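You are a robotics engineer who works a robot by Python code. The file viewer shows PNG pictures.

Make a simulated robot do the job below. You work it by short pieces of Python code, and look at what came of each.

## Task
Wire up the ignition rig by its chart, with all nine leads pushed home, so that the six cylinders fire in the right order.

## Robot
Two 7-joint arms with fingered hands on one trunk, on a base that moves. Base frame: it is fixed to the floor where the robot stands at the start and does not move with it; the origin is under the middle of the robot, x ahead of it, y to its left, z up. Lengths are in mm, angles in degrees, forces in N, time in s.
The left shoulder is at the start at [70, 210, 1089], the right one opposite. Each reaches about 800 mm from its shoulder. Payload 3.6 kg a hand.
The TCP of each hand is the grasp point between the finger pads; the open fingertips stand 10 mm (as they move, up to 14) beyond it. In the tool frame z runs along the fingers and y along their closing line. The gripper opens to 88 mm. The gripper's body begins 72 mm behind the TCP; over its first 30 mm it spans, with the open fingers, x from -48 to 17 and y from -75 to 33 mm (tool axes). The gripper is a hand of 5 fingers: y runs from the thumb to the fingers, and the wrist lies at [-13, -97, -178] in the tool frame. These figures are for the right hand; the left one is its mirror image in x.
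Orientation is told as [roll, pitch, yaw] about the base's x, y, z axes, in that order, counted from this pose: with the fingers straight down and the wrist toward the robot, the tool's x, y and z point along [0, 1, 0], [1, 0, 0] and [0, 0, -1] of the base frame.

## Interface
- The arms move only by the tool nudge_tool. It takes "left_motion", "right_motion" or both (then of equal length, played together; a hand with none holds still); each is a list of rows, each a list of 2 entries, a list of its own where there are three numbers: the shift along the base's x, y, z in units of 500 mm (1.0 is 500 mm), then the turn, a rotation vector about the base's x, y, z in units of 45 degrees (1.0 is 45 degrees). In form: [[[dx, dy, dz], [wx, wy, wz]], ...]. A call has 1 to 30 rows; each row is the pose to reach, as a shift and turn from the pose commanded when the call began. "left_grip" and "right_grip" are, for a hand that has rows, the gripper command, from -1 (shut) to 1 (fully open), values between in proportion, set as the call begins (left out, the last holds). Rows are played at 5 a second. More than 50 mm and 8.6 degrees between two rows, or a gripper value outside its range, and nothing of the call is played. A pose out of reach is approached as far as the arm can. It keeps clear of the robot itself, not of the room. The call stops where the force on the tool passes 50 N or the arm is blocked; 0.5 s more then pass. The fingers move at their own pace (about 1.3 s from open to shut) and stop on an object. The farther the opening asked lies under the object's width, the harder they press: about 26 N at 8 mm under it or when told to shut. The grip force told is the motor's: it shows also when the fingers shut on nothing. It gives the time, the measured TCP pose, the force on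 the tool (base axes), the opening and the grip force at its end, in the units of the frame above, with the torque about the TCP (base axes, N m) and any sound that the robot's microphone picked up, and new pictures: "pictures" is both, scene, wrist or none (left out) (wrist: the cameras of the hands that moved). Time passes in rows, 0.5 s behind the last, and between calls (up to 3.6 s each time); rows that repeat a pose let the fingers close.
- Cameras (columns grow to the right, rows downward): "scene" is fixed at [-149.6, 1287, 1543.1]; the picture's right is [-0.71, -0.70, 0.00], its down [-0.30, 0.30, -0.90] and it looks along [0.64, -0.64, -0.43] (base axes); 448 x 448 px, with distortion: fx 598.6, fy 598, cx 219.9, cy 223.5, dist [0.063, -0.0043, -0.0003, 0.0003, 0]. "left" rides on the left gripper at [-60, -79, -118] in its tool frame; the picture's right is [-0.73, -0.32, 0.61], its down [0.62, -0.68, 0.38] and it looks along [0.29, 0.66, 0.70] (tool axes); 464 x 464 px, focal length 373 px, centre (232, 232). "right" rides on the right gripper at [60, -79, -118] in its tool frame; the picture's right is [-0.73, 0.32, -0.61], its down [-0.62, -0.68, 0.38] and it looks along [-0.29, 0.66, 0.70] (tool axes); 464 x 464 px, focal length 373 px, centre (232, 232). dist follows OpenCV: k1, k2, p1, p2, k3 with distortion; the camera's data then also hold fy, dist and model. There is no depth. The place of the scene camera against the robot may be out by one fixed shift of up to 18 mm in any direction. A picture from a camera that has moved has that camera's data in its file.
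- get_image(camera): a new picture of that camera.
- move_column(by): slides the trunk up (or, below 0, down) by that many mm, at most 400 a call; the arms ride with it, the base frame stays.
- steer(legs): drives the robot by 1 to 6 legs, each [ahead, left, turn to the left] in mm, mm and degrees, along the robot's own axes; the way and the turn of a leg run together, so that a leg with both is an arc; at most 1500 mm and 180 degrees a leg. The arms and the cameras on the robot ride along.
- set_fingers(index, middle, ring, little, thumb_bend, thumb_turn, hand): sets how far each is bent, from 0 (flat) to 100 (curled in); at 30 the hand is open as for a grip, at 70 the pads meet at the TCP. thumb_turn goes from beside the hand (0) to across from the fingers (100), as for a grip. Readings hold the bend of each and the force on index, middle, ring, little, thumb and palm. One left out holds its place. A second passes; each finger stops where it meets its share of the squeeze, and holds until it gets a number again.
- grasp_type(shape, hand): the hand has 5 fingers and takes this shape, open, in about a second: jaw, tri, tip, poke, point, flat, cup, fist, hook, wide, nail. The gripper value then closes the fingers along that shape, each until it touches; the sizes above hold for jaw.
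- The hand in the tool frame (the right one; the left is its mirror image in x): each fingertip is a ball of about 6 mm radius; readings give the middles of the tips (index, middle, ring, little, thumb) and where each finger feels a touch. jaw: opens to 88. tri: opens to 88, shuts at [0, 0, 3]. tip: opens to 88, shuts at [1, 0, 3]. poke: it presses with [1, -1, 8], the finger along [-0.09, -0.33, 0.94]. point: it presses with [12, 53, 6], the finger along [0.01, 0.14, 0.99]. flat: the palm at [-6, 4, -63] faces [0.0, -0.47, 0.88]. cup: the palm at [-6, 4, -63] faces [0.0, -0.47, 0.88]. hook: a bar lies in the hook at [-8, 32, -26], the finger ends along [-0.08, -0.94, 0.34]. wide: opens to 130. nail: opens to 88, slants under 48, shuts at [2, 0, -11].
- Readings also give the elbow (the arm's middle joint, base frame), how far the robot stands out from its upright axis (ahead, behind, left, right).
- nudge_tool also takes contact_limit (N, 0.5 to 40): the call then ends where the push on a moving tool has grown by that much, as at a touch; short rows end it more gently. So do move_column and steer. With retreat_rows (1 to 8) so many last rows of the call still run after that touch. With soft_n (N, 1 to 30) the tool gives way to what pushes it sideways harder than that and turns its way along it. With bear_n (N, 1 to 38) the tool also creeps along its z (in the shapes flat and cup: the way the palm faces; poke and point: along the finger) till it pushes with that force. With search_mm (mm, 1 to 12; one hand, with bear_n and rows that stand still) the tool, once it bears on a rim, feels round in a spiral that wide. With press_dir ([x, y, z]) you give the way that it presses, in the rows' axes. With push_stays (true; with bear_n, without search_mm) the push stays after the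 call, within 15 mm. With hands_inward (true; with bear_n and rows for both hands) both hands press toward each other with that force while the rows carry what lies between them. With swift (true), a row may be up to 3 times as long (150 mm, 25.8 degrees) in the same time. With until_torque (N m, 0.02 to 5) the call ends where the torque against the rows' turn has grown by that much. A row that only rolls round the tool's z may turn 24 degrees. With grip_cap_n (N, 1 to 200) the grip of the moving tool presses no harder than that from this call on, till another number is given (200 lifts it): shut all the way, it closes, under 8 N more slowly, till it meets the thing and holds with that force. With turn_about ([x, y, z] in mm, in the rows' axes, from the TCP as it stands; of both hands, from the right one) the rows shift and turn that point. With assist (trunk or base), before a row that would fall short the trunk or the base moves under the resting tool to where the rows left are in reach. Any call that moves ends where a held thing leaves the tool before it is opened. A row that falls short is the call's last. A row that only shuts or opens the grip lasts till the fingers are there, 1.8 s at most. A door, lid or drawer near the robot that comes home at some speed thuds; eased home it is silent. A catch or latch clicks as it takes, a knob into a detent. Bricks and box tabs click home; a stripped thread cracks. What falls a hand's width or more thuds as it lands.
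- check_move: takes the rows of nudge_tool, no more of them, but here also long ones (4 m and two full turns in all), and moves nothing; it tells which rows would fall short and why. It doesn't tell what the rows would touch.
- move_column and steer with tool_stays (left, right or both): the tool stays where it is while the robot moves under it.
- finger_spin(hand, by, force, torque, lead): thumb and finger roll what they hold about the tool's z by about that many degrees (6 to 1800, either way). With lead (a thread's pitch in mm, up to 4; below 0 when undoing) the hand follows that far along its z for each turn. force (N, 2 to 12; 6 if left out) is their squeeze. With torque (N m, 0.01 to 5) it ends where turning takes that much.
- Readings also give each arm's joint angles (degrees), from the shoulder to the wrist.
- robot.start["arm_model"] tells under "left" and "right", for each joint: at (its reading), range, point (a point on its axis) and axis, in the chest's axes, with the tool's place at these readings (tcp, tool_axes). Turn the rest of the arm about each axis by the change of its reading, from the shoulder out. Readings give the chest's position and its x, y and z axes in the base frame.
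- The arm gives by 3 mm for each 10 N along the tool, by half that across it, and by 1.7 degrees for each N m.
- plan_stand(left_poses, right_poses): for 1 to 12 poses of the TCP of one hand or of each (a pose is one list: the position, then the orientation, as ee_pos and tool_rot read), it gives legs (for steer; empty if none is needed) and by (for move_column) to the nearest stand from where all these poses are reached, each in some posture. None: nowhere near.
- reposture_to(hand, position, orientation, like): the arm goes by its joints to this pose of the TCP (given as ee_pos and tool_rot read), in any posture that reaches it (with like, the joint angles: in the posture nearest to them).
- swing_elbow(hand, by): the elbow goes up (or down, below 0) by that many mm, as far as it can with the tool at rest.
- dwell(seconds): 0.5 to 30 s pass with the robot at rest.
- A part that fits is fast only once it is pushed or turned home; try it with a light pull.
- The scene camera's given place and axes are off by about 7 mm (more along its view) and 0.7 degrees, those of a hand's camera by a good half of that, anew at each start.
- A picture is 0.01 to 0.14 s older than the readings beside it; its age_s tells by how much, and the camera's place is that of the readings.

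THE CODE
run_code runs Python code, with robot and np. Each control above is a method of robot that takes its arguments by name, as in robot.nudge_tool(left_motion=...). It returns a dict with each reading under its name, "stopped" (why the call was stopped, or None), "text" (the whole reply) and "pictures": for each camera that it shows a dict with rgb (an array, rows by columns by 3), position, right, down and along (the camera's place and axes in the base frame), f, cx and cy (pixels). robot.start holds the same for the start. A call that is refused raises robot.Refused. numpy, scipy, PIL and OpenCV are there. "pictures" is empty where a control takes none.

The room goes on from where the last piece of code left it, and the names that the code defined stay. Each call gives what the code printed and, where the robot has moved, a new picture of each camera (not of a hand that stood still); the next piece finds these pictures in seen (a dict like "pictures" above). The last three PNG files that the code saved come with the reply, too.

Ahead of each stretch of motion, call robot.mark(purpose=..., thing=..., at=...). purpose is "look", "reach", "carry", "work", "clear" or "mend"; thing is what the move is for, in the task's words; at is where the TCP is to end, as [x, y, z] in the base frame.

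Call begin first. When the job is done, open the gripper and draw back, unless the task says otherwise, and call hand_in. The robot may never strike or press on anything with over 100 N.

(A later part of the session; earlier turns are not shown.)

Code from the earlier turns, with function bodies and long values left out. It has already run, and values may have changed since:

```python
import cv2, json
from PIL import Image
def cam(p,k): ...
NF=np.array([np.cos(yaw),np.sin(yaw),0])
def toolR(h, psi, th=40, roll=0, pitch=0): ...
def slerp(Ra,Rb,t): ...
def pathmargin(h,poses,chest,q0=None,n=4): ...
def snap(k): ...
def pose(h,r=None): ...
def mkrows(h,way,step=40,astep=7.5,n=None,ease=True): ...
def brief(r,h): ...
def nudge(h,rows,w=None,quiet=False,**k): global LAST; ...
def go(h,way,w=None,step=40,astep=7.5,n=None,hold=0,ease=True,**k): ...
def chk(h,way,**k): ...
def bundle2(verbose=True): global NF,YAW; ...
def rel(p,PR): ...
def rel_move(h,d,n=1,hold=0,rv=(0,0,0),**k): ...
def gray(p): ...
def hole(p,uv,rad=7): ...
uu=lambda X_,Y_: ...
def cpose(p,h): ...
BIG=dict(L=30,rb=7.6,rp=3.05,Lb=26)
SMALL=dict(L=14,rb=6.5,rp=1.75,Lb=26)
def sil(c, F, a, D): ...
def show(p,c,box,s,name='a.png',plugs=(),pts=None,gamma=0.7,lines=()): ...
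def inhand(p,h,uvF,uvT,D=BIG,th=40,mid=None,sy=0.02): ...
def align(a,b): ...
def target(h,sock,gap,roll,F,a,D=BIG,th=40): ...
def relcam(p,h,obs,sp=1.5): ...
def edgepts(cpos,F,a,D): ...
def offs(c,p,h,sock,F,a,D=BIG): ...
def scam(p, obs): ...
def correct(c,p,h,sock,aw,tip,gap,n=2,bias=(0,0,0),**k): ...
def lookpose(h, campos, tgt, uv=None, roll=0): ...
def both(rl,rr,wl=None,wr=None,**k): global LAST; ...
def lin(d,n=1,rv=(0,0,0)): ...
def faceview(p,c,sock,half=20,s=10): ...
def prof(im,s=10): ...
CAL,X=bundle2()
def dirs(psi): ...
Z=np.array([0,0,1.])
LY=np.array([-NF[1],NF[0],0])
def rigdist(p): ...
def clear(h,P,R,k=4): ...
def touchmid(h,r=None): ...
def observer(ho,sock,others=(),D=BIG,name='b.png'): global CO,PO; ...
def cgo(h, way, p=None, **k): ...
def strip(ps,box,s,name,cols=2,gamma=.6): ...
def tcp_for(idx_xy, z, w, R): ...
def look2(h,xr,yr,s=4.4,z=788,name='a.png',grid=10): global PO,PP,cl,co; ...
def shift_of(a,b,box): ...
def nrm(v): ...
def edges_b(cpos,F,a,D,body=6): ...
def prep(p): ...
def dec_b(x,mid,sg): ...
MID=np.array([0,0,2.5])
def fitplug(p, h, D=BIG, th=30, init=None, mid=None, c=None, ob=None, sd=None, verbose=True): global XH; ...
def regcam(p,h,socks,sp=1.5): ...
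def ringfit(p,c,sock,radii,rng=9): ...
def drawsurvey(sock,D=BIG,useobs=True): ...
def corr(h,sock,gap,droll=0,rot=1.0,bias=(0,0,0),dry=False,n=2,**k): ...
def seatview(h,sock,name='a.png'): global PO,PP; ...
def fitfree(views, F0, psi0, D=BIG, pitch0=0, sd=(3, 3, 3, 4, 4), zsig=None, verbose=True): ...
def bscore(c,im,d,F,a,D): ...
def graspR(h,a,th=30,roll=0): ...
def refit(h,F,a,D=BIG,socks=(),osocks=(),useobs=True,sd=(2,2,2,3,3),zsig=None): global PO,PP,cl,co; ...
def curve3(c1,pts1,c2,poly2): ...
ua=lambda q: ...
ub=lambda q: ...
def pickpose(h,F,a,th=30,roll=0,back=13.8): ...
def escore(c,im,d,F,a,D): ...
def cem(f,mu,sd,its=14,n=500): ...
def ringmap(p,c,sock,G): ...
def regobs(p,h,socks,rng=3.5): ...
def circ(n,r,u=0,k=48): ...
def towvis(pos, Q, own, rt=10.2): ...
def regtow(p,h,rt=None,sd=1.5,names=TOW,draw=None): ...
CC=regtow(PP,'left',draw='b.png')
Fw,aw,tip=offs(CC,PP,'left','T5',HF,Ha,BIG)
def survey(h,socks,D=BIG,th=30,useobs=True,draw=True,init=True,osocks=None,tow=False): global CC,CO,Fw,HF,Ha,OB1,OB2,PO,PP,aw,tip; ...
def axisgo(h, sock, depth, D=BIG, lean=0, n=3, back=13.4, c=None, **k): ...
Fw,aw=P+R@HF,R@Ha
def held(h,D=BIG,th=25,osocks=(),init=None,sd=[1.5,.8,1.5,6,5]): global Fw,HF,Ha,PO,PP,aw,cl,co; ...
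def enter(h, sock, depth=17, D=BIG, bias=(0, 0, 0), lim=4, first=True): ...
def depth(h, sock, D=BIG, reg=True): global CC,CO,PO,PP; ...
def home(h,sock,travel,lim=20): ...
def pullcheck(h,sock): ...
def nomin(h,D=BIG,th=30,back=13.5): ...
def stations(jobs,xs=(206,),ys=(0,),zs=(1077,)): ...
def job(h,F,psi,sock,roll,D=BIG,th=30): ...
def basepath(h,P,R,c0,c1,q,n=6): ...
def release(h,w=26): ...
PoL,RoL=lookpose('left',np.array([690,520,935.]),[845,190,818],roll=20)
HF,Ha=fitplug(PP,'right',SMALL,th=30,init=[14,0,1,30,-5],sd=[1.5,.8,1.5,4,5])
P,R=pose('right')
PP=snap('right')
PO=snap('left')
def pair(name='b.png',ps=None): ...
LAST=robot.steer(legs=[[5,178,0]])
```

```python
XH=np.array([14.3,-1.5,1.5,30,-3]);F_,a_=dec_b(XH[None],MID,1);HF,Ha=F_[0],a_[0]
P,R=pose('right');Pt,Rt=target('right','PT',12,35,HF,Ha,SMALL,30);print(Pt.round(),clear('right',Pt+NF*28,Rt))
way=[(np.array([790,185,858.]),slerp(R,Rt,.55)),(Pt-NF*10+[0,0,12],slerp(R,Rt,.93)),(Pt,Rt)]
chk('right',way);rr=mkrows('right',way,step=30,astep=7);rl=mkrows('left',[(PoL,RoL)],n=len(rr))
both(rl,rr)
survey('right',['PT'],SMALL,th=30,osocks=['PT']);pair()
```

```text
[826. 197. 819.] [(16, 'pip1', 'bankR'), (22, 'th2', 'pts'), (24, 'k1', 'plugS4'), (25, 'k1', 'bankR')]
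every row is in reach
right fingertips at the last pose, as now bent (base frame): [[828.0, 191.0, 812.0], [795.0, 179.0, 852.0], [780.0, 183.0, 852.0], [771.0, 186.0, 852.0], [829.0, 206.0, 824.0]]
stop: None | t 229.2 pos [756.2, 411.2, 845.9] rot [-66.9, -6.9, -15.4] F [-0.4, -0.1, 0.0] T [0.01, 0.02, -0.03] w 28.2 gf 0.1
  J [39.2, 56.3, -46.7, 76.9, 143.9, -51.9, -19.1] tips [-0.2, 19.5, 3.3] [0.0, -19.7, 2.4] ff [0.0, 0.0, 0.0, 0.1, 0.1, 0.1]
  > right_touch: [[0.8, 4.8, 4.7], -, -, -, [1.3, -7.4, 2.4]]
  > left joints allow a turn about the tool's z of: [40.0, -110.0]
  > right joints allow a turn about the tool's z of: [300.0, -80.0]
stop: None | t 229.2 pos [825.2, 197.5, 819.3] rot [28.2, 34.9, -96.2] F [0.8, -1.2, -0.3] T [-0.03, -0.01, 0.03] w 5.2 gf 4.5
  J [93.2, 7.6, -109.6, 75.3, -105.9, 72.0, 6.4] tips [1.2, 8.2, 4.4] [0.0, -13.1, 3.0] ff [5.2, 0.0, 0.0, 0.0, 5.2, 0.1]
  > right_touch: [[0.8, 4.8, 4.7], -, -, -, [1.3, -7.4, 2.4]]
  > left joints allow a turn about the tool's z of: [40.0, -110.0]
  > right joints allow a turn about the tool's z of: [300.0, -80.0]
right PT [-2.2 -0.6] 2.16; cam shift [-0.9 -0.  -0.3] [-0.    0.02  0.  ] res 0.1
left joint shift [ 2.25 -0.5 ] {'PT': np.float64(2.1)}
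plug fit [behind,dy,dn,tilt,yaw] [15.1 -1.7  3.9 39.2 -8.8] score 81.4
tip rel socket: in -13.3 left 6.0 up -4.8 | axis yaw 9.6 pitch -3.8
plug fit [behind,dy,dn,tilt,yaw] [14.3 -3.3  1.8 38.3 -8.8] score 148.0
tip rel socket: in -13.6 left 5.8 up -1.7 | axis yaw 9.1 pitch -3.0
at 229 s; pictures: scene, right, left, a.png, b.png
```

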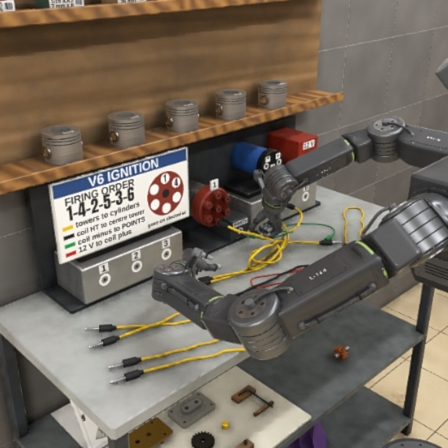

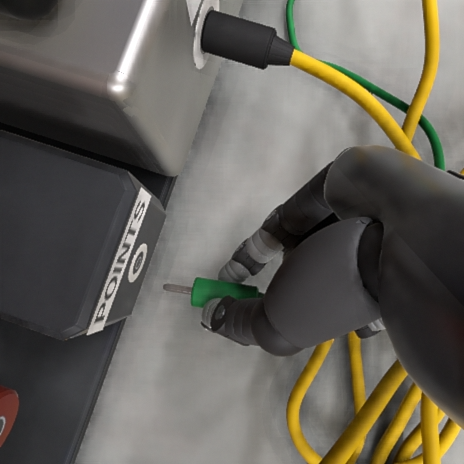

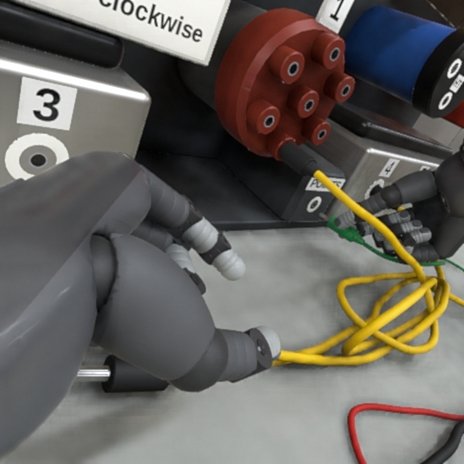

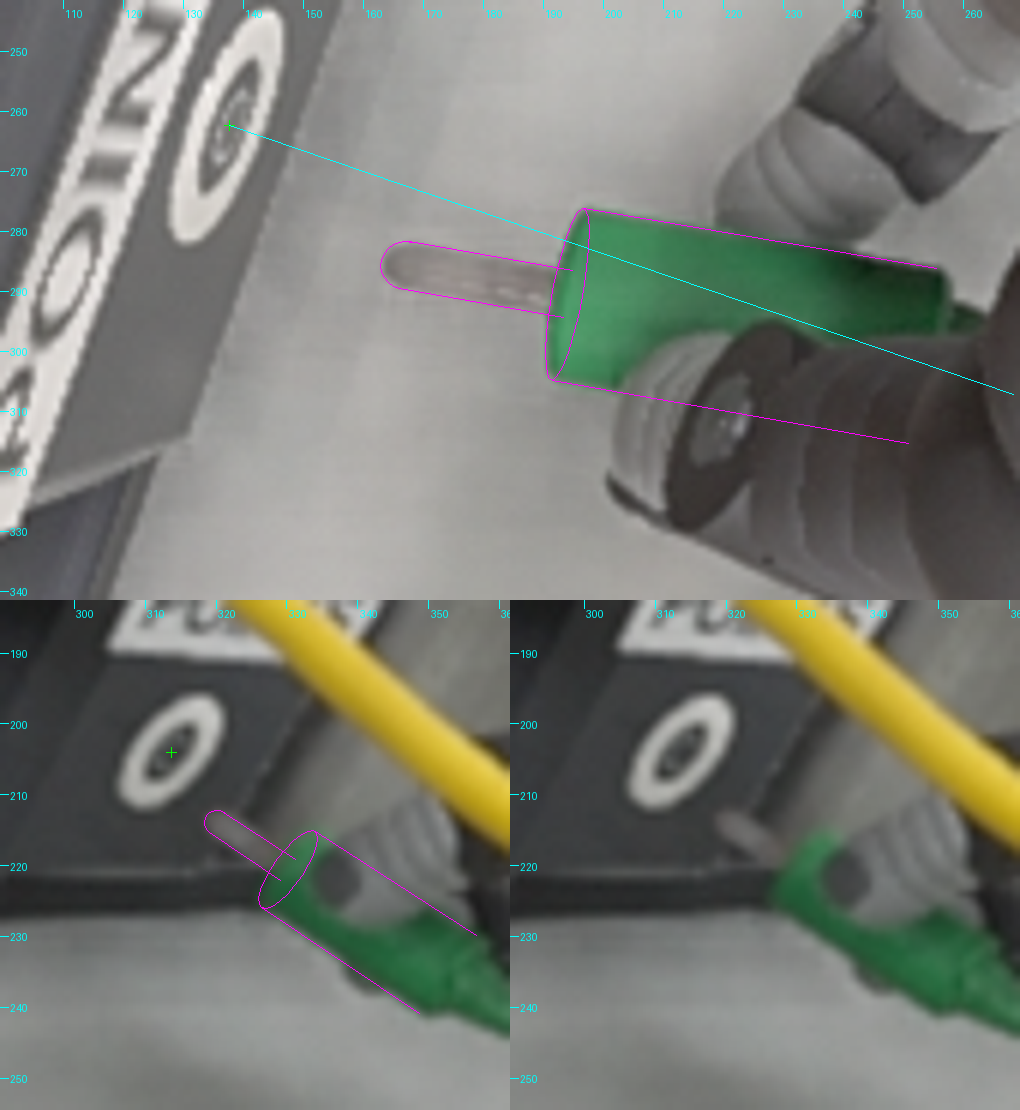

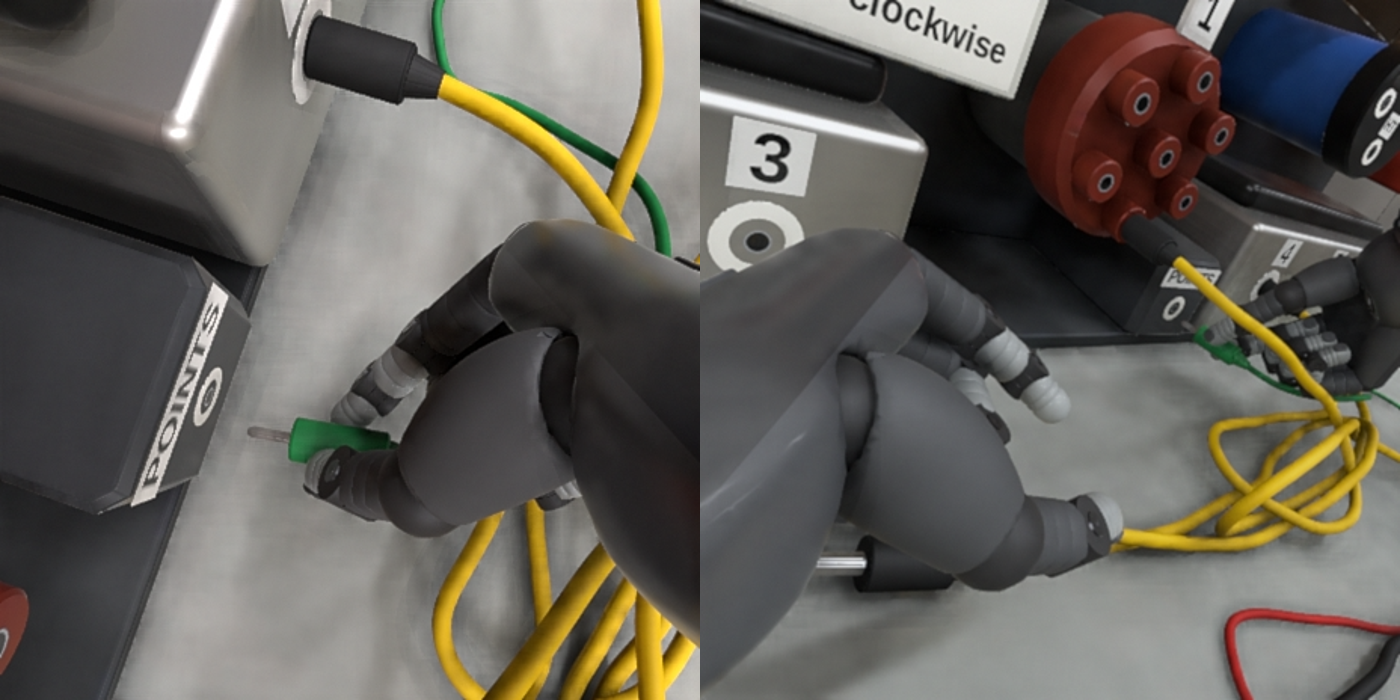

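```python
corr('right','PT',3)
survey('right',['PT'],SMALL,th=37,osocks=['PT'])
```

```text
shift [ 9.3 -1.4  0.2] turn [-0.1 -3.1 -9.1]
stop: None | t 233.2 pos [835.3, 195.0, 819.4] rot [31.7, 35.3, -103.0] F [-0.1, 0.8, 0.1] T [-0.01, 0.0, 0.0] w 5.2 gf 4.4
  J [94.6, 4.4, -112.4, 72.4, -105.5, 73.1, 15.8] tips [2.2, 8.2, 4.1] [-1.3, -11.6, 3.0] ff [5.2, 0.1, 0.1, 0.0, 5.0, 0.1]
  > right_touch: [[0.4, 4.6, 4.6], -, -, -, [-0.5, -8.1, 2.6]]
  > right joints allow a turn about the tool's z of: [280.0, -90.0]
right PT [-0.8 -1. ] 2.11; cam shift [-0.4  0.4 -0.1] [0.01 0.01 0.  ] res 0.0
left joint shift [ 2.35 -0.6 ] {'PT': np.float64(2.05)}
plug fit [behind,dy,dn,tilt,yaw] [ 14.9  -2.    4.1  36.6 -16.4] score 73.2
tip rel socket: in -3.0 left 2.0 up 2.1 | axis yaw 5.5 pitch 5.6
plug fit [behind,dy,dn,tilt,yaw] [ 14.8  -2.2   4.   35.9 -16.1] score 130.3
tip rel socket: in -3.1 left 1.9 up 2.5 | axis yaw 5.0 pitch 6.0
at 233 s; pictures: scene, right, a.png
```

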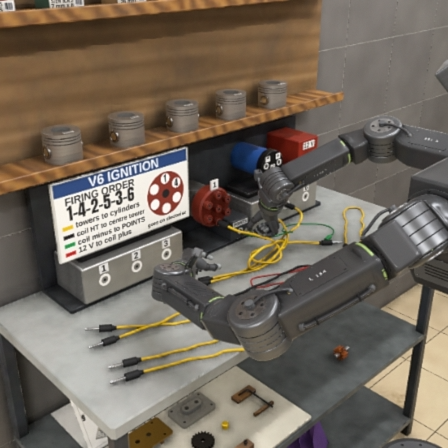

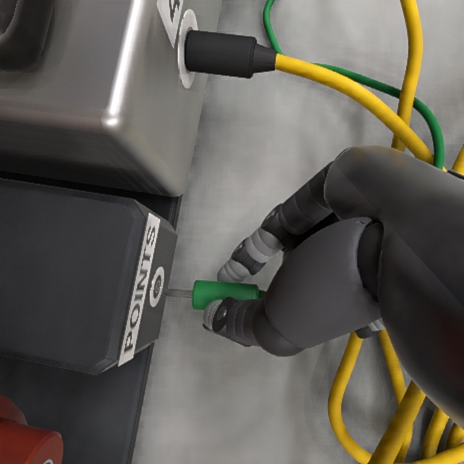

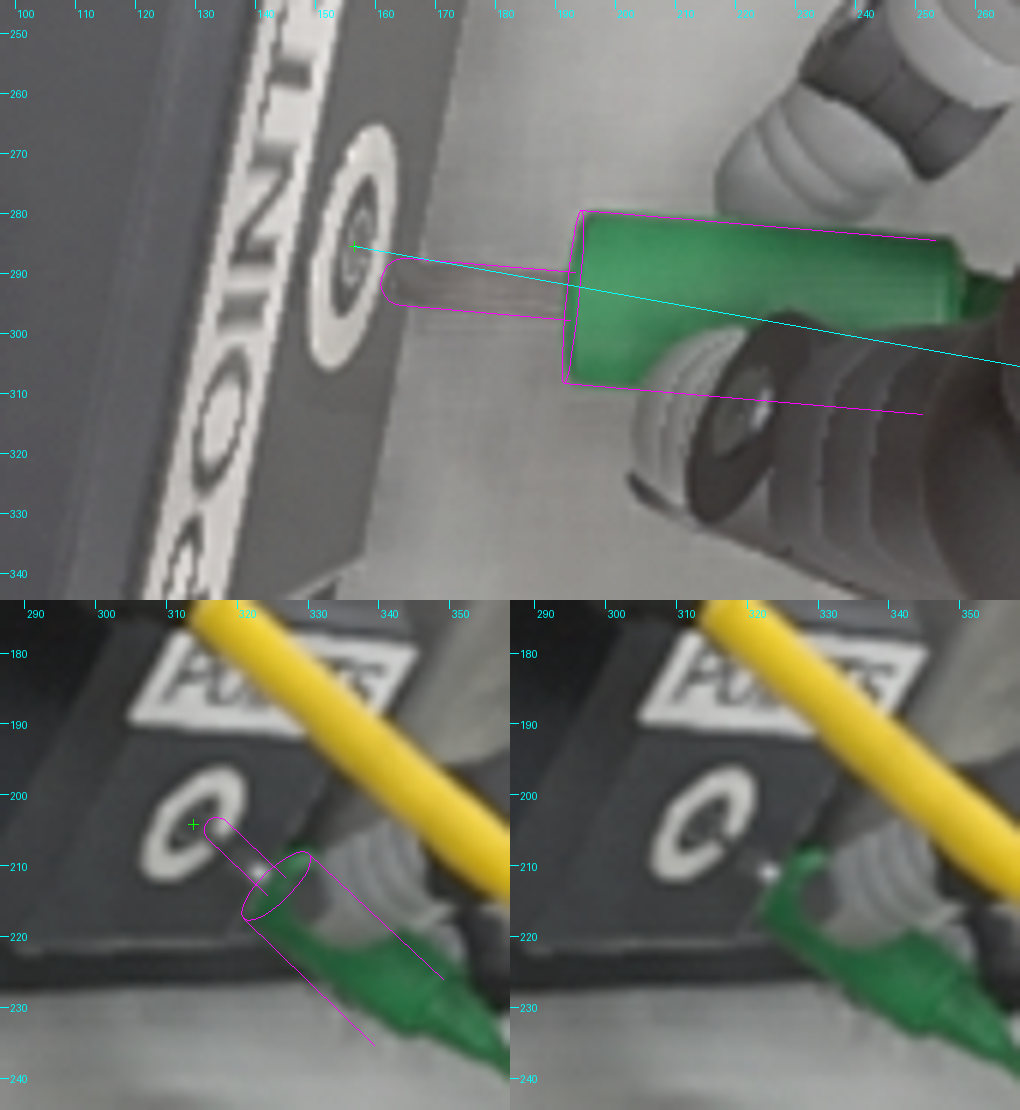

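```python
def bscore2(c,im,d,F,a,D,t0=1,cap=5,k=12):
    v=nrm(F-c.pos);n=nrm(np.cross(a,v));t=np.linspace(-t0,-D['Lb']+1,k);s=0
    for sg in(1,-1):
        Q=F[:,None]+a[:,None]*t[None,:,None]+sg*D['rb']*n[:,None];q=c.proj(Q);nn=nrm(c.proj(Q+n[:,None]*.1)-q)*d
        A=(q+nn).astype(np.float32);B_=(q-nn).astype(np.float32)
        g=np.linalg.norm(cv2.remap(im,A[...,0],A[...,1],cv2.INTER_LINEAR)-cv2.remap(im,B_[...,0],B_[...,1],cv2.INTER_LINEAR),axis=-1);s=s+np.log1p(np.minimum(g,cap)/0.6).sum(-1)
    return s
def fitplug(p,h,D=BIG,th=30,init=None,mid=None,c=None,ob=None,sd=None,verbose=True):
    c0=cam(p,h);c=c or c0;P,R=cpose(p,h);T=c.R@c0.R.T;P=c.pos+T@(P-c0.pos);R=T@R;sg=1 if h=='right' else -1
    mid=MID if mid is None else mid;I=prep(p);IO=prep(ob[0]) if ob else None
    def f(x,fine):
        F,a=dec_b(x,mid,sg);F=P+F@R.T;a=a@R.T
        s=escore(c,I[fine],0.9 if fine else 1.5,F,a,D)+.5*bscore2(c,I[fine],0.9 if fine else 1.5,F,a,D,8,4,8)
        if ob: s=s+0.7*escore(ob[1],IO[1],0.8 if fine else 1.0,F,a,D)+1.2*bscore2(ob[1],IO[1],0.8 if fine else 1.0,F,a,D)
        k=2.5 if ob else 1
        return s-0.5*(((x[:,1]+.7)/(0.7*k))**2+(x[:,2]/(1.3*k))**2+((x[:,3]-th)/(6*k))**2+(x[:,4]/(5*k))**2)
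    res=[cem(f,init if init is not None else [13.5,0,0,th,0],sd or ([2,.7,1.3,5,4] if init is None else [1,.6,1.2,4,5]),n=350) for _ in range(3 if ob else 1)]
    x,s=max(res,key=lambda r:r[1])
    global XH;XH=x
    F,a=dec_b(x[None],mid,sg)
    if verbose: print('plug fit [behind,dy,dn,tilt,yaw]',x.round(1),'score',[round(float(r[1]),1) for r in res])
    return F[0],a[0]
survey('right',['PT'],SMALL,th=37,osocks=['PT'])
```

```text
right PT [-4.1  5. ] 2.11; cam shift [-1.3 -2.2 -0.5] [-0.04  0.02 -0.01] res 0.1
left joint shift [ 2.3 -0.5] {'PT': np.float64(2.02)}
plug fit [behind,dy,dn,tilt,yaw] [ 14.8  -2.3   3.7  36.8 -17. ] score [91.8]
tip rel socket: in -2.6 left 2.5 up 1.0 | axis yaw 6.2 pitch 5.9
plug fit [behind,dy,dn,tilt,yaw] [ 14.2  -3.4   2.2  37.5 -16.1] score [175.0, 174.9, 174.8]
tip rel socket: in -3.0 left 2.4 up 2.3 | axis yaw 5.9 pitch 4.8
at 237 s; pictures: a.png
```

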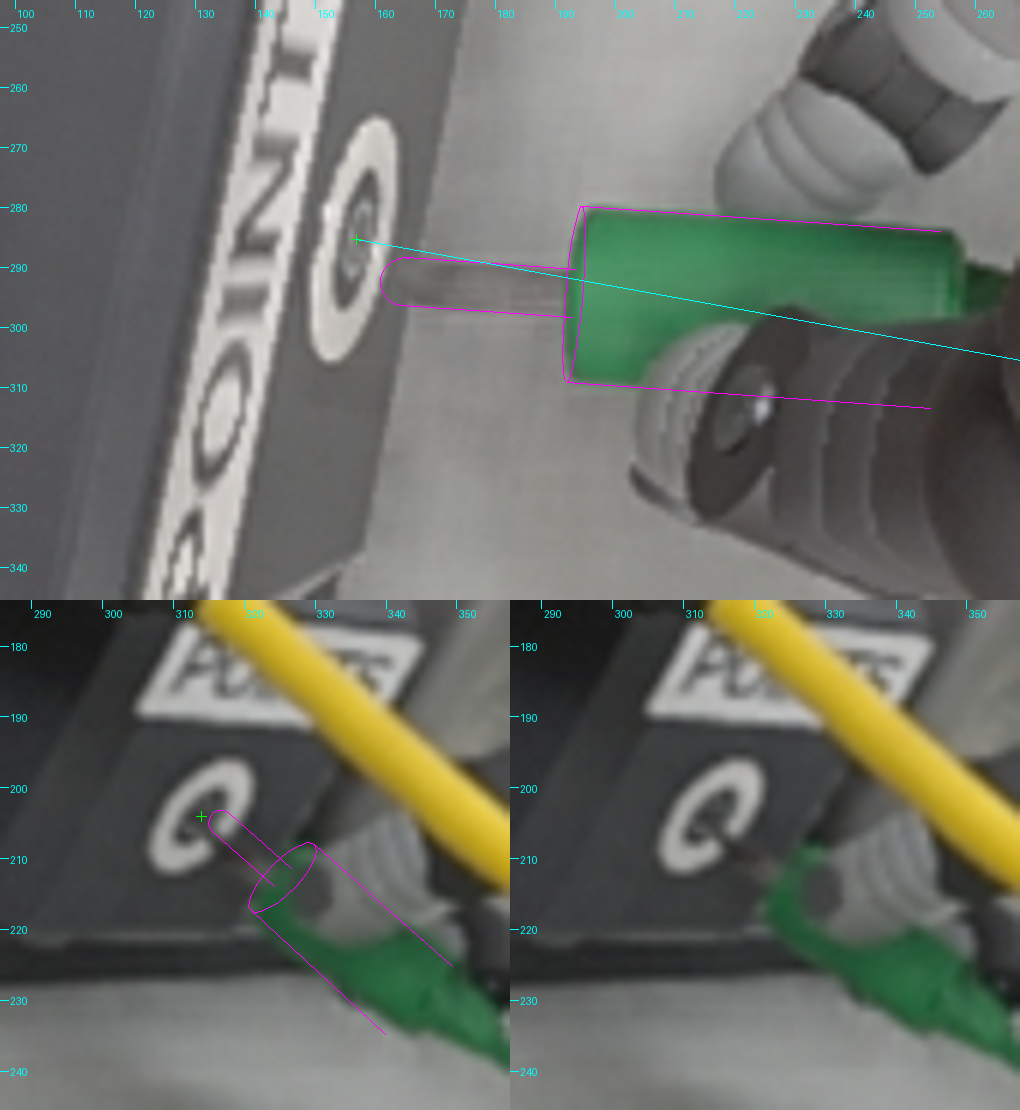

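```python
ps=[snap('left') for _ in range(3)];pa=dict(ps[0],rgb=np.mean([np.asarray(p['rgb']).astype(float) for p in ps],0))
im=show(pa,CO,(302,192,358,240),22,'a.png',lines=[[X['PT'],X['PT']-NF*50]],pts=[X['PT']-NF*k for k in(0,5,10,15,20)],gamma=.55)
```

```text
at 241 s; pictures: a.png
```

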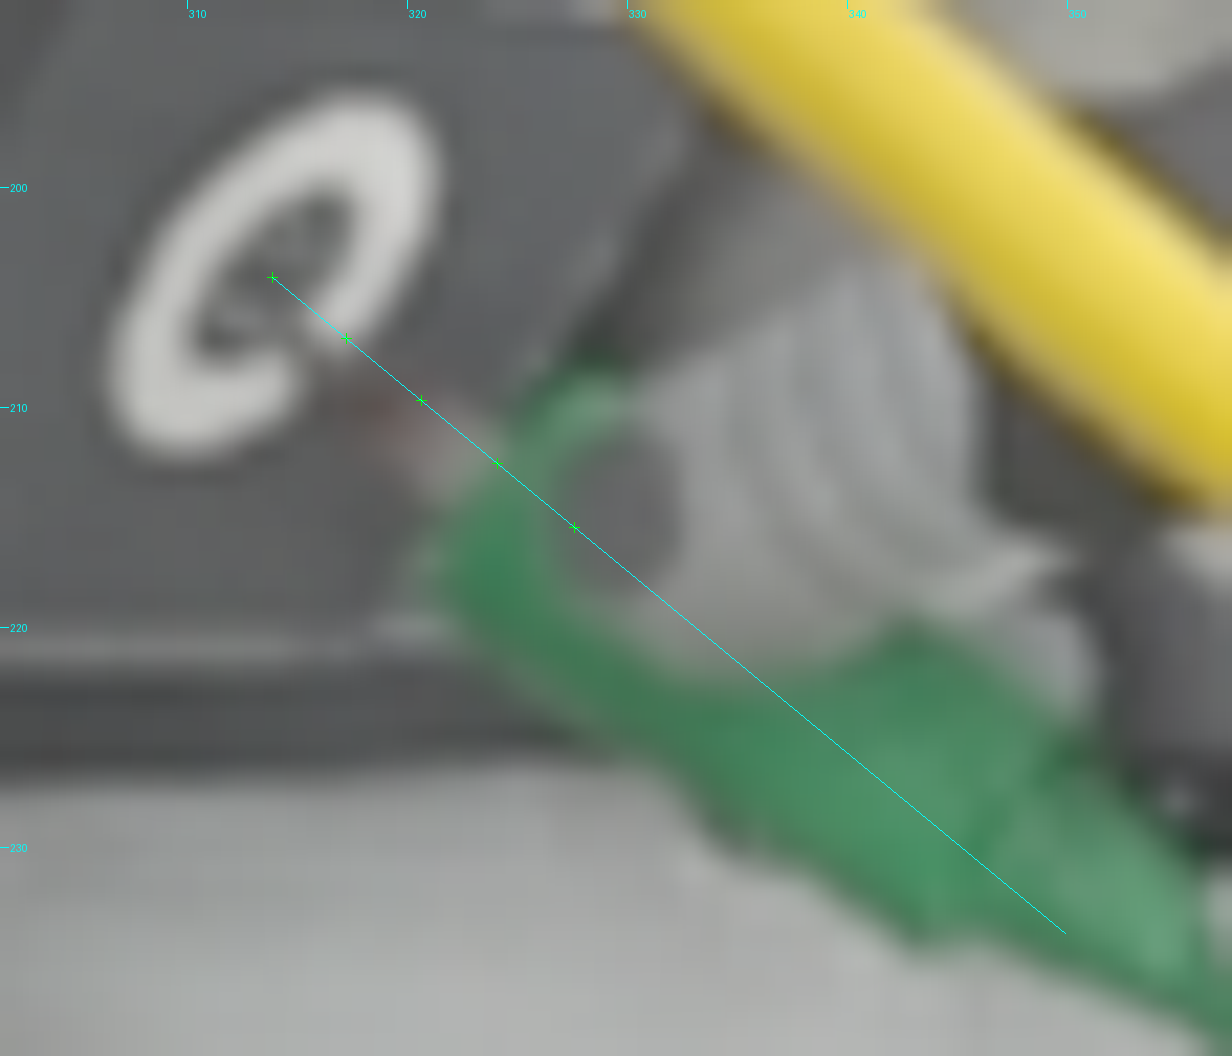

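```python
def manfit(h,sock,pts,D=BIG,draw=True):
    # the plug's axis from the hand camera's edges and hand-read pixels on that axis in the side view
    global HF,Ha,XH,Fw,aw,tip
    c0=cam(PP,h);P,R=cpose(PP,h);T=CC.R@c0.R.T;P=CC.pos+T@(P-c0.pos);R=T@R;sg=1 if h=='right' else -1;I=prep(PP);pts=np.array(pts,float)
    def f(x,fine):
        F,a=dec_b(x,MID,sg);F=P+F@R.T;a=a@R.T
        s=escore(CC,I[fine],0.9 if fine else 1.5,F,a,D)+.5*bscore2(CC,I[fine],0.9 if fine else 1.5,F,a,D,8,4,8)
        q0=CO.proj(F);t=nrm(CO.proj(F+a)-q0);e=(pts[None,:,0]-q0[:,:1])*t[:,1:]-(pts[None,:,1]-q0[:,1:])*t[:,:1]
        return s-0.5*(e**2).sum(1)/(.2 if fine else .5)**2
    XH,s=cem(f,XH,[1,1,2,6,5]);F,a=dec_b(XH[None],MID,sg);HF,Ha=F[0],a[0];print('manual fit',XH.round(1),round(s,1))
    Fw,aw,tip=offs(CC,PP,h,sock,HF,Ha,D)
    if draw: drawsurvey(sock,D)
PP=snap('right');PO=snap('left');CC,_=regcam(PP,'right',['PT'])
manfit('right','PT',[(315.3,208.1),(322.3,212.5),(346.3,227.7)],SMALL)
```

```text
right PT [-4.1  5.1] 2.13; cam shift [-1.3 -2.3 -0.5] [-0.04  0.02 -0.01] res 0.1
manual fit [ 13.9  -3.9   1.5  45.8 -11.4] 94.1
tip rel socket: in -3.5 left 2.7 up -1.4 | axis yaw 6.8 pitch -4.5
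at 241 s; pictures: a.png
```

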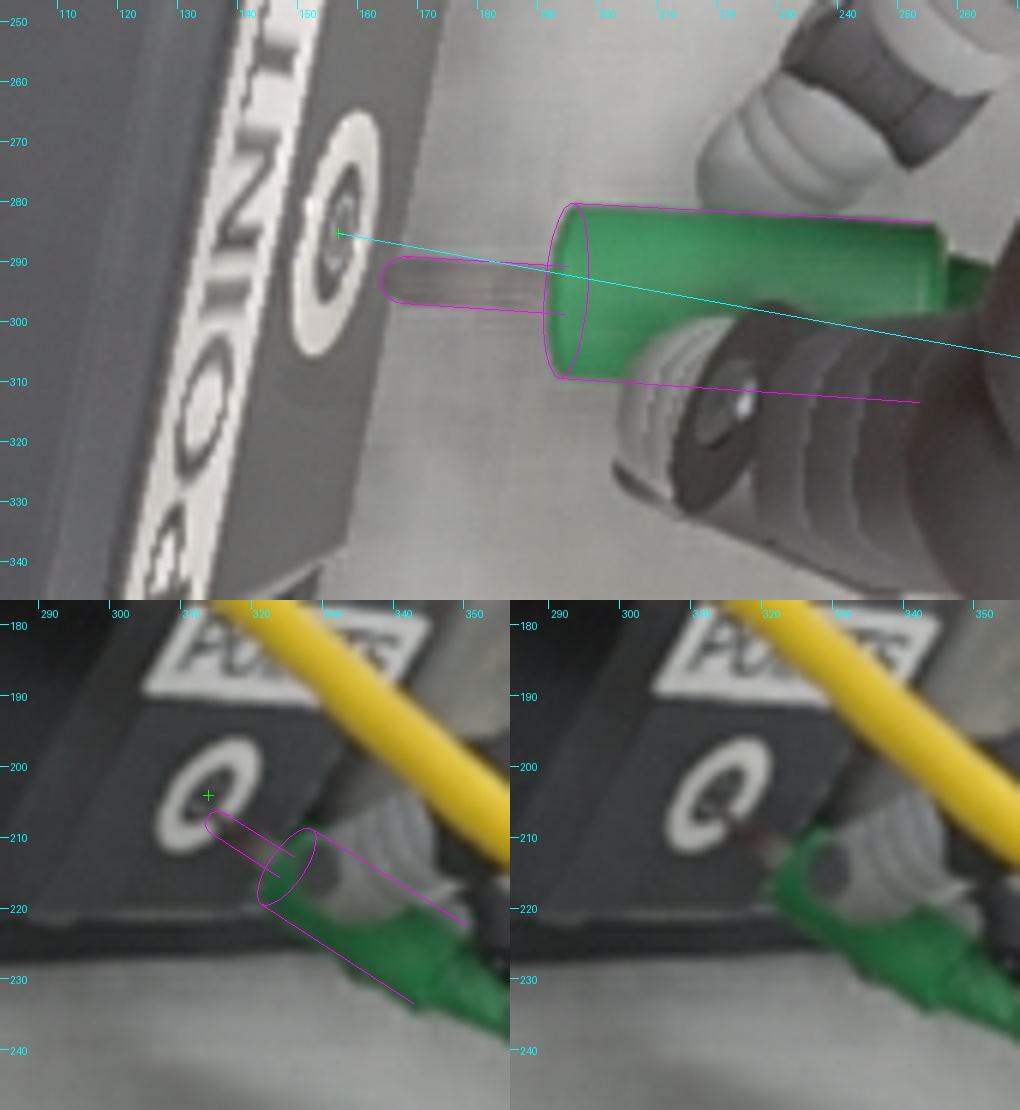

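```python
rel_move('right',-LY*2.7+Z*1.4+NF*1.8,n=2)
survey('right',['PT'],SMALL,th=45,osocks=['PT'])
def eye(sock,name='b.png',hw=26,n=2,h=None):
    q=CO.proj(X[sock]-NF*12);show(PO,CO,(q[0]-hw,q[1]-hw,q[0]+hw,q[1]+hw),520/hw,name,lines=[[X[sock],X[sock]-NF*60]],pts=[X[sock]-NF*k for k in(0,10,20,30)],gamma=.55)
eye('PT')
```

```text
stop: None | t 241.3 pos [836.3, 191.4, 820.8] rot [31.7, 35.3, -103.0] F [0.1, -0.2, 0.1] T [0.02, -0.05, -0.01] w 5.2 gf 4.0
  J [94.7, 4.7, -112.3, 72.3, -105.4, 73.1, 15.4] tips [2.2, 8.2, 4.1] [-1.3, -11.6, 3.0] ff [5.3, 0.0, 0.1, 0.0, 5.2, 0.0]
  > right_touch: [[1.2, 3.6, 4.0], -, -, -, [-0.6, -8.4, 3.8]]
  > right joints allow a turn about the tool's z of: [300.0, -90.0]
right PT [-4.3  0.6] 2.05; cam shift [-1.7 -0.5 -0.5] [-0.01  0.03 -0.  ] res 0.1
left joint shift [ 2.4 -0.5] {'PT': np.float64(2.0)}
plug fit [behind,dy,dn,tilt,yaw] [ 14.9  -2.1   3.7  45.6 -12.2] score [97.2]
tip rel socket: in -1.9 left 0.5 up -1.2 | axis yaw 7.3 pitch -3.8
plug fit [behind,dy,dn,tilt,yaw] [ 14.4  -2.8   2.9  44.8 -12.5] score [179.4, 179.0, 179.3]
tip rel socket: in -2.2 left 0.4 up 0.3 | axis yaw 7.1 pitch -3.0
at 241 s; pictures: scene, a.png, b.png
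```

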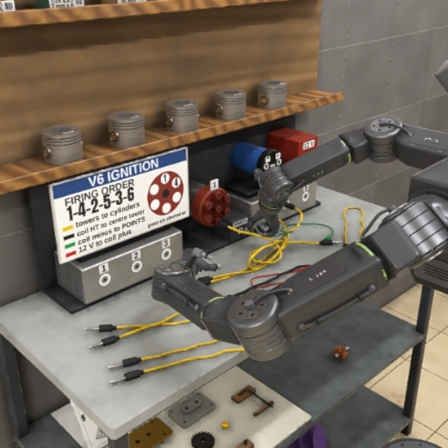

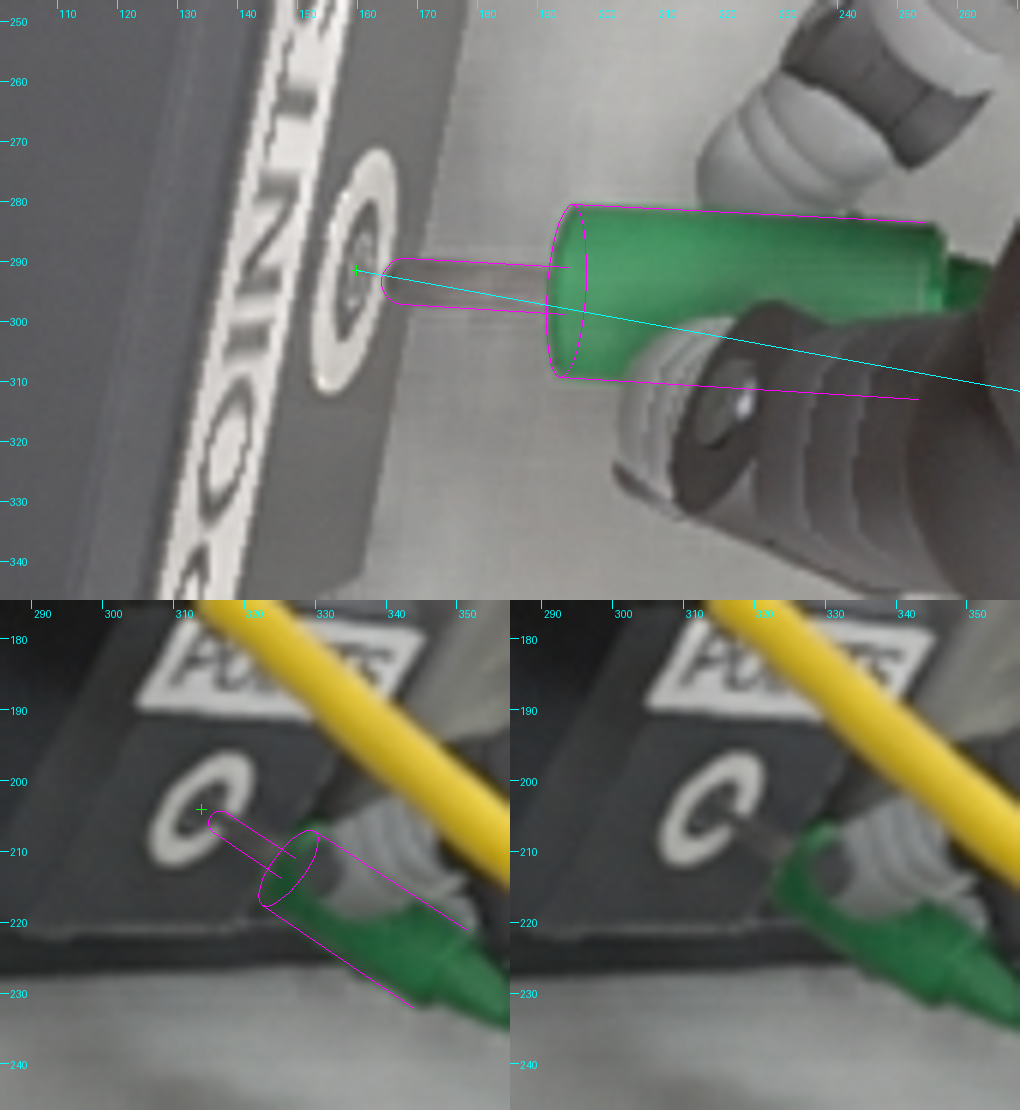

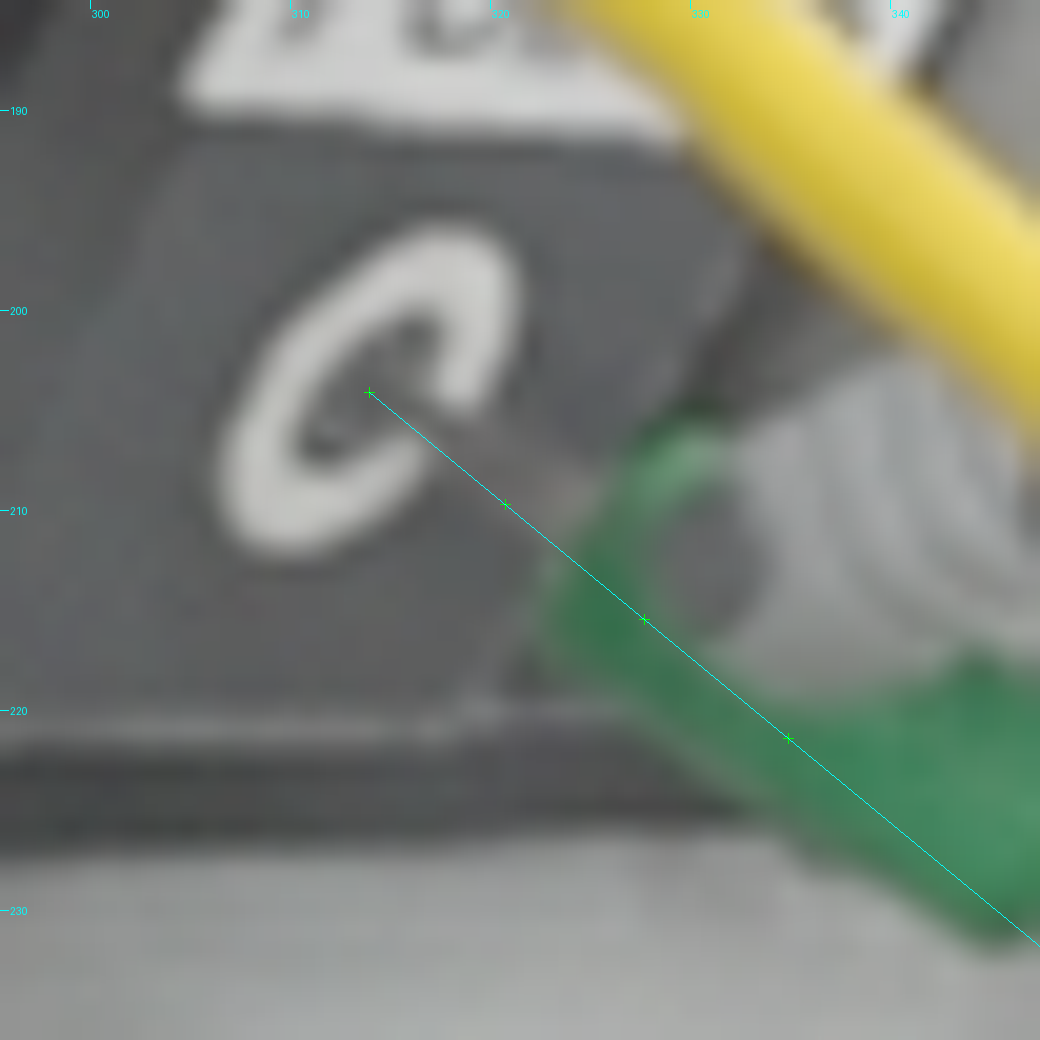

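```python
def enter(h,sock,depth=17,D=BIG,bias=(0,0,0),lim=4):
    # from the last survey: centre the tip, then slide in while the pinch comes onto the socket's axis
    e=X[sock]+np.array(bias)-(tip-aw*D['rp']*.7);gap=e@NF-D['rp']*.7;lat=e-NF*(e@NF);tail=(aw-NF*(aw@NF))*(D['L']+13-D['rp'])
    d0,d1=(2.5,9) if D is BIG else (1.8,4.5);st=3.5 if D is BIG else 1.5
    ks=[max(gap-1.2,gap*.3)]+list(gap+np.linspace(1,depth,int(np.ceil((depth-1)/st))+1))
    rows=[[((lat+NF*k+tail*np.clip((k-gap-d0)/(d1-d0),0,1))/500).tolist(),[0,0,0]] for k in ks]
    return nudge(h,rows,contact_limit=lim)
robot.mark(purpose='work',thing='push the green plug into POINTS',at=[852,195,819])
enter('right','PT',7.5,SMALL,lim=3.5)
F,a,P,R=depth('right','PT',SMALL)
```

```text
stop: stopped in row 7 (right hand): the force on the tool changed by as much as was asked; the commanded pose now lies on the row's line, as far along as the tool got | t 243.3 pos [844.5, 195.0, 819.2] rot [31.8, 35.3, -103.0] F [-0.5, -0.5, -0.5] T [0.02, 0.01, -0.01] w 5.5 gf 7.3
  J [93.9, 3.4, -112.2, 69.2, -105.1, 72.7, 13.8] tips [0.5, 8.7, 4.4] [-1.9, -11.0, 1.9] ff [8.7, 0.0, 0.0, 0.1, 7.8, 0.0]
  > right_touch: [[0.0, 4.9, 3.9], -, -, -, [-1.4, -7.1, 3.0]]
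  > right joints allow a turn about the tool's z of: [290.0, -90.0]
  > stopped in row 7 (right hand): the force on the tool changed by as much as was asked; the commanded pose now lies on the row's line, as far along as the tool got
left joint shift [ 2.4  -0.55] {'PT': np.float64(1.92)}
right PT [-2.7  1.7] 1.77; cam shift [-1.  -0.8 -0.3] [-0.01  0.02 -0.  ] res 0.1
depth 11.2 yaw 1.1 pitch -1.6
body centre in tool [ 3.2 -3.7  8.9] axis [ 0.76 -0.15  0.64]
at 243 s; pictures: scene, right, a.png
```

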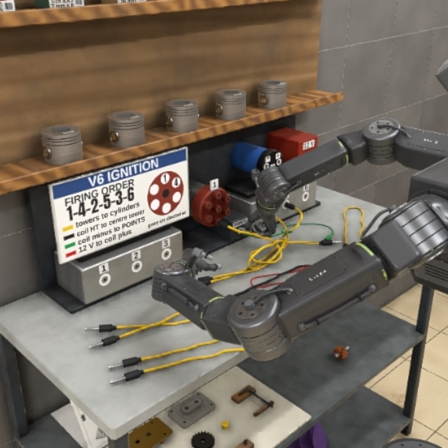

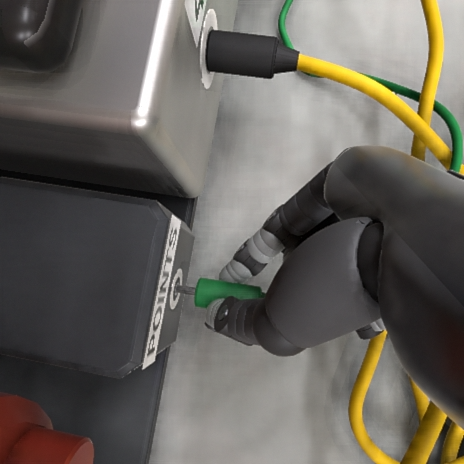

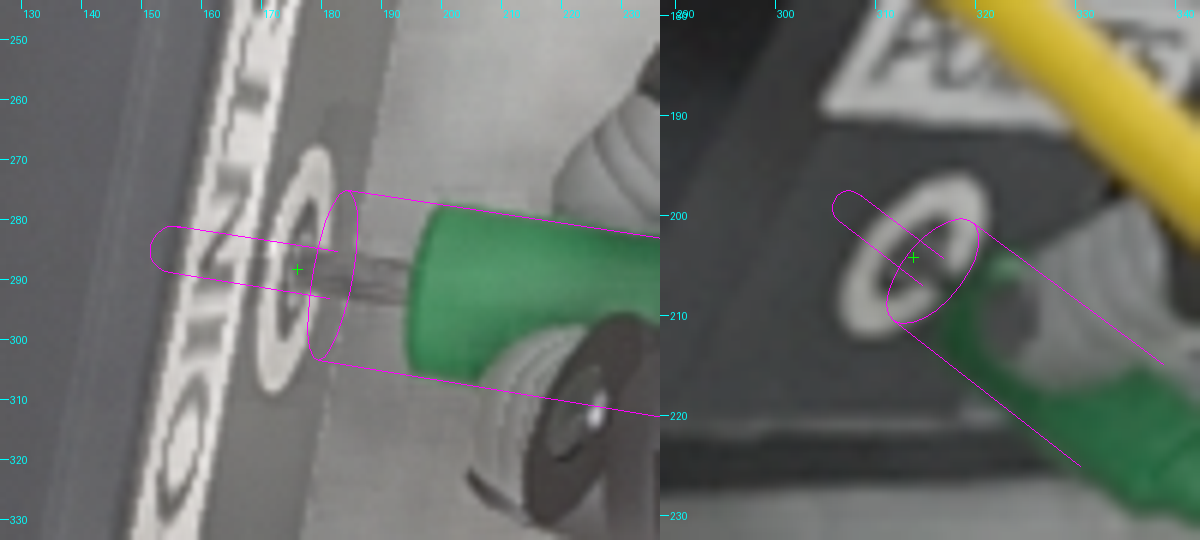

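```python
nudge('right',lin([0,0,0],2),w=0,grip_cap_n=19)
if min(LAST['right_finger forces'][0],LAST['right_finger forces'][4])>12:
    rel_move('right',NF*16.5,n=5,contact_limit=25)
seatview('right','PT')
```

```text
stop: None | t 244.0 pos [844.4, 195.2, 819.2] rot [31.8, 35.3, -103.0] F [-1.0, -1.3, 0.8] T [0.02, 0.03, 0.0] w 3.8 gf 9.1
  J [93.9, 3.4, -112.2, 69.2, -105.1, 72.7, 13.8] tips [0.5, 8.7, 4.4] [-0.5, -10.9, 3.2] ff [9.3, 0.0, 0.0, 0.0, 8.6, 0.0]
  > right_touch: [[0.1, 5.4, 3.5], -, -, -, [-0.3, -6.0, 3.1]]
  > right joints allow a turn about the tool's z of: [290.0, -90.0]
at 244 s; pictures: scene, a.png
```

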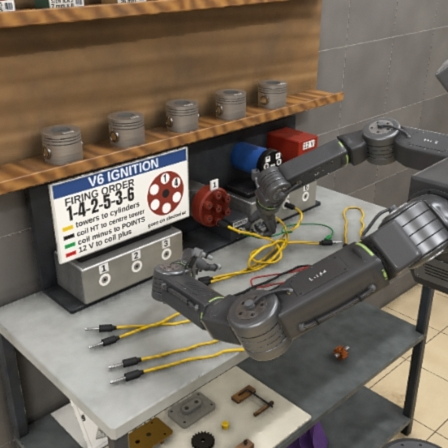

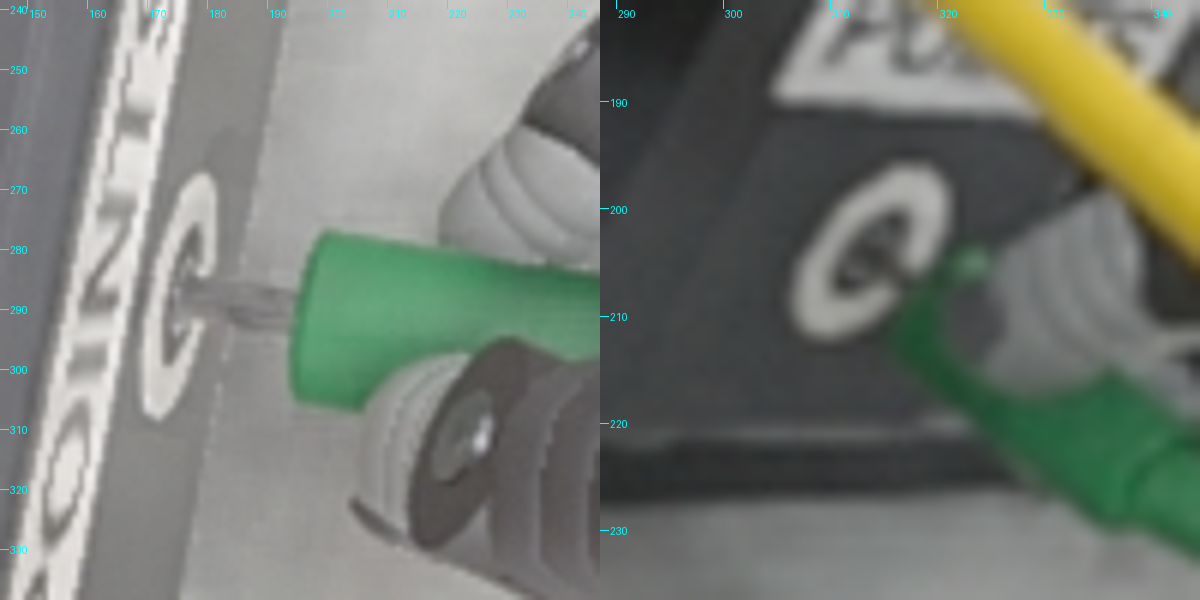

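```python
rel_move('right',NF*14.5,n=6,contact_limit=15)
seatview('right','PT')
```

```text
stop: None | t 245.6 pos [853.9, 195.2, 820.1] rot [31.7, 35.1, -103.2] F [-13.9, -2.7, 1.1] T [-0.01, 0.07, -0.05] w 1.9 gf 19.0
  J [93.2, 2.3, -111.8, 65.2, -104.3, 72.3, 10.8] tips [0.5, 9.0, 4.0] [-3.9, -7.8, 1.8] ff [19.5, 0.0, 0.1, 0.0, 18.5, 0.0]
  > right_touch: [[-0.3, 7.5, 4.0], -, -, -, [-5.1, -5.7, 1.6]]
  > right joints allow a turn about the tool's z of: [290.0, -90.0]
at 246 s; pictures: scene, right, a.png
```

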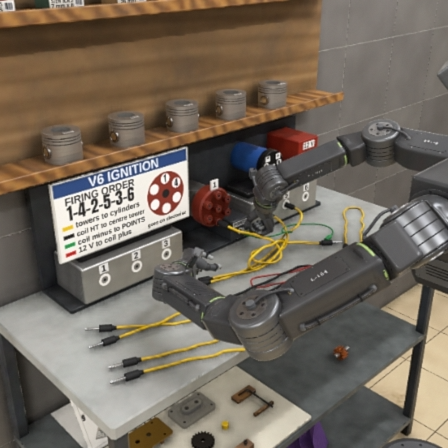

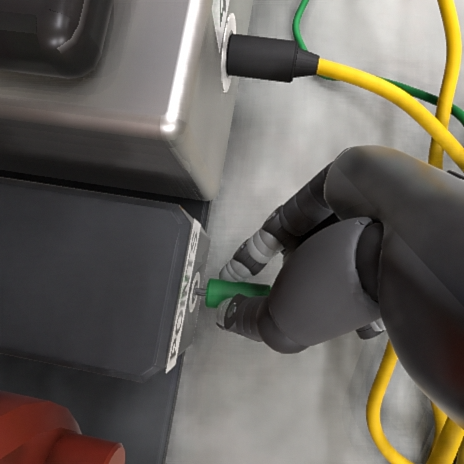

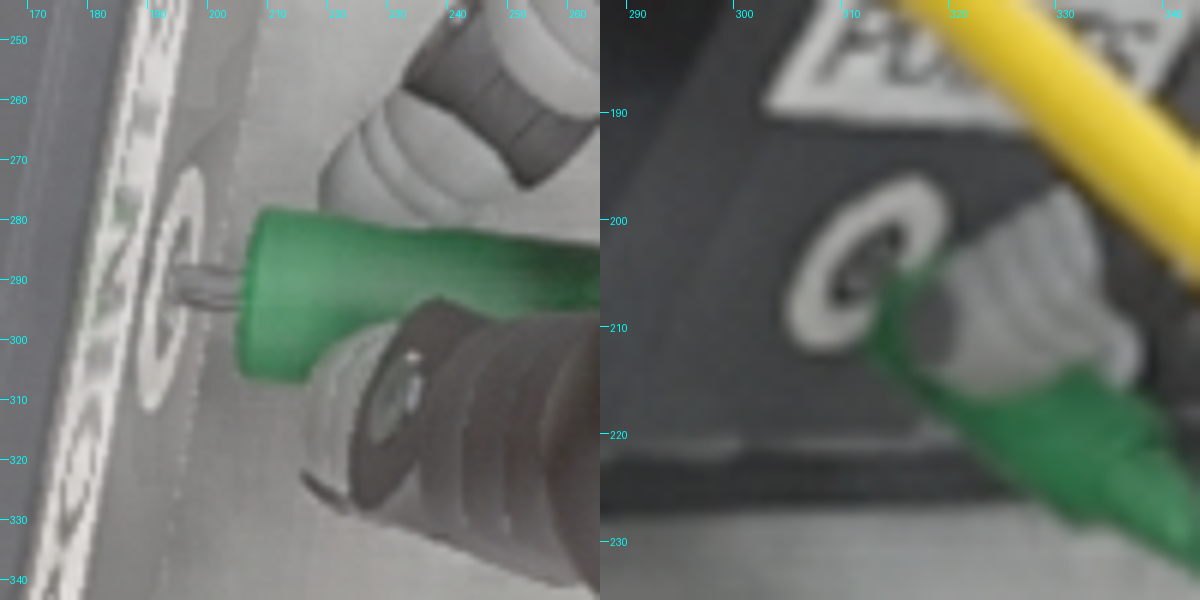

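```python
nudge('right',[[((NF*k+LY*min(1.6,.8*k))/500).tolist(),[0,0,0]] for k in(1.5,3.5,6,8.5,10.5)],contact_limit=12)
seatview('right','PT')
```

```text
stop: None | t 247.1 pos [861.1, 195.1, 821.4] rot [31.3, 35.1, -103.4] F [-20.5, -3.3, 4.4] T [0.0, 0.17, -0.08] w 1.6 gf 19.0
  J [92.4, 0.8, -111.4, 60.7, -103.5, 72.0, 7.8] tips [1.2, 10.6, 5.1] [-9.9, -6.2, 0.0] ff [20.8, 0.0, 0.0, 0.0, 21.1, 0.0]
  > right_touch: [[-0.4, 7.2, 4.0], -, -, -, [-9.9, -3.0, 0.3]]
  > right joints allow a turn about the tool's z of: [300.0, -90.0]
at 247 s; pictures: scene, right, a.png
```

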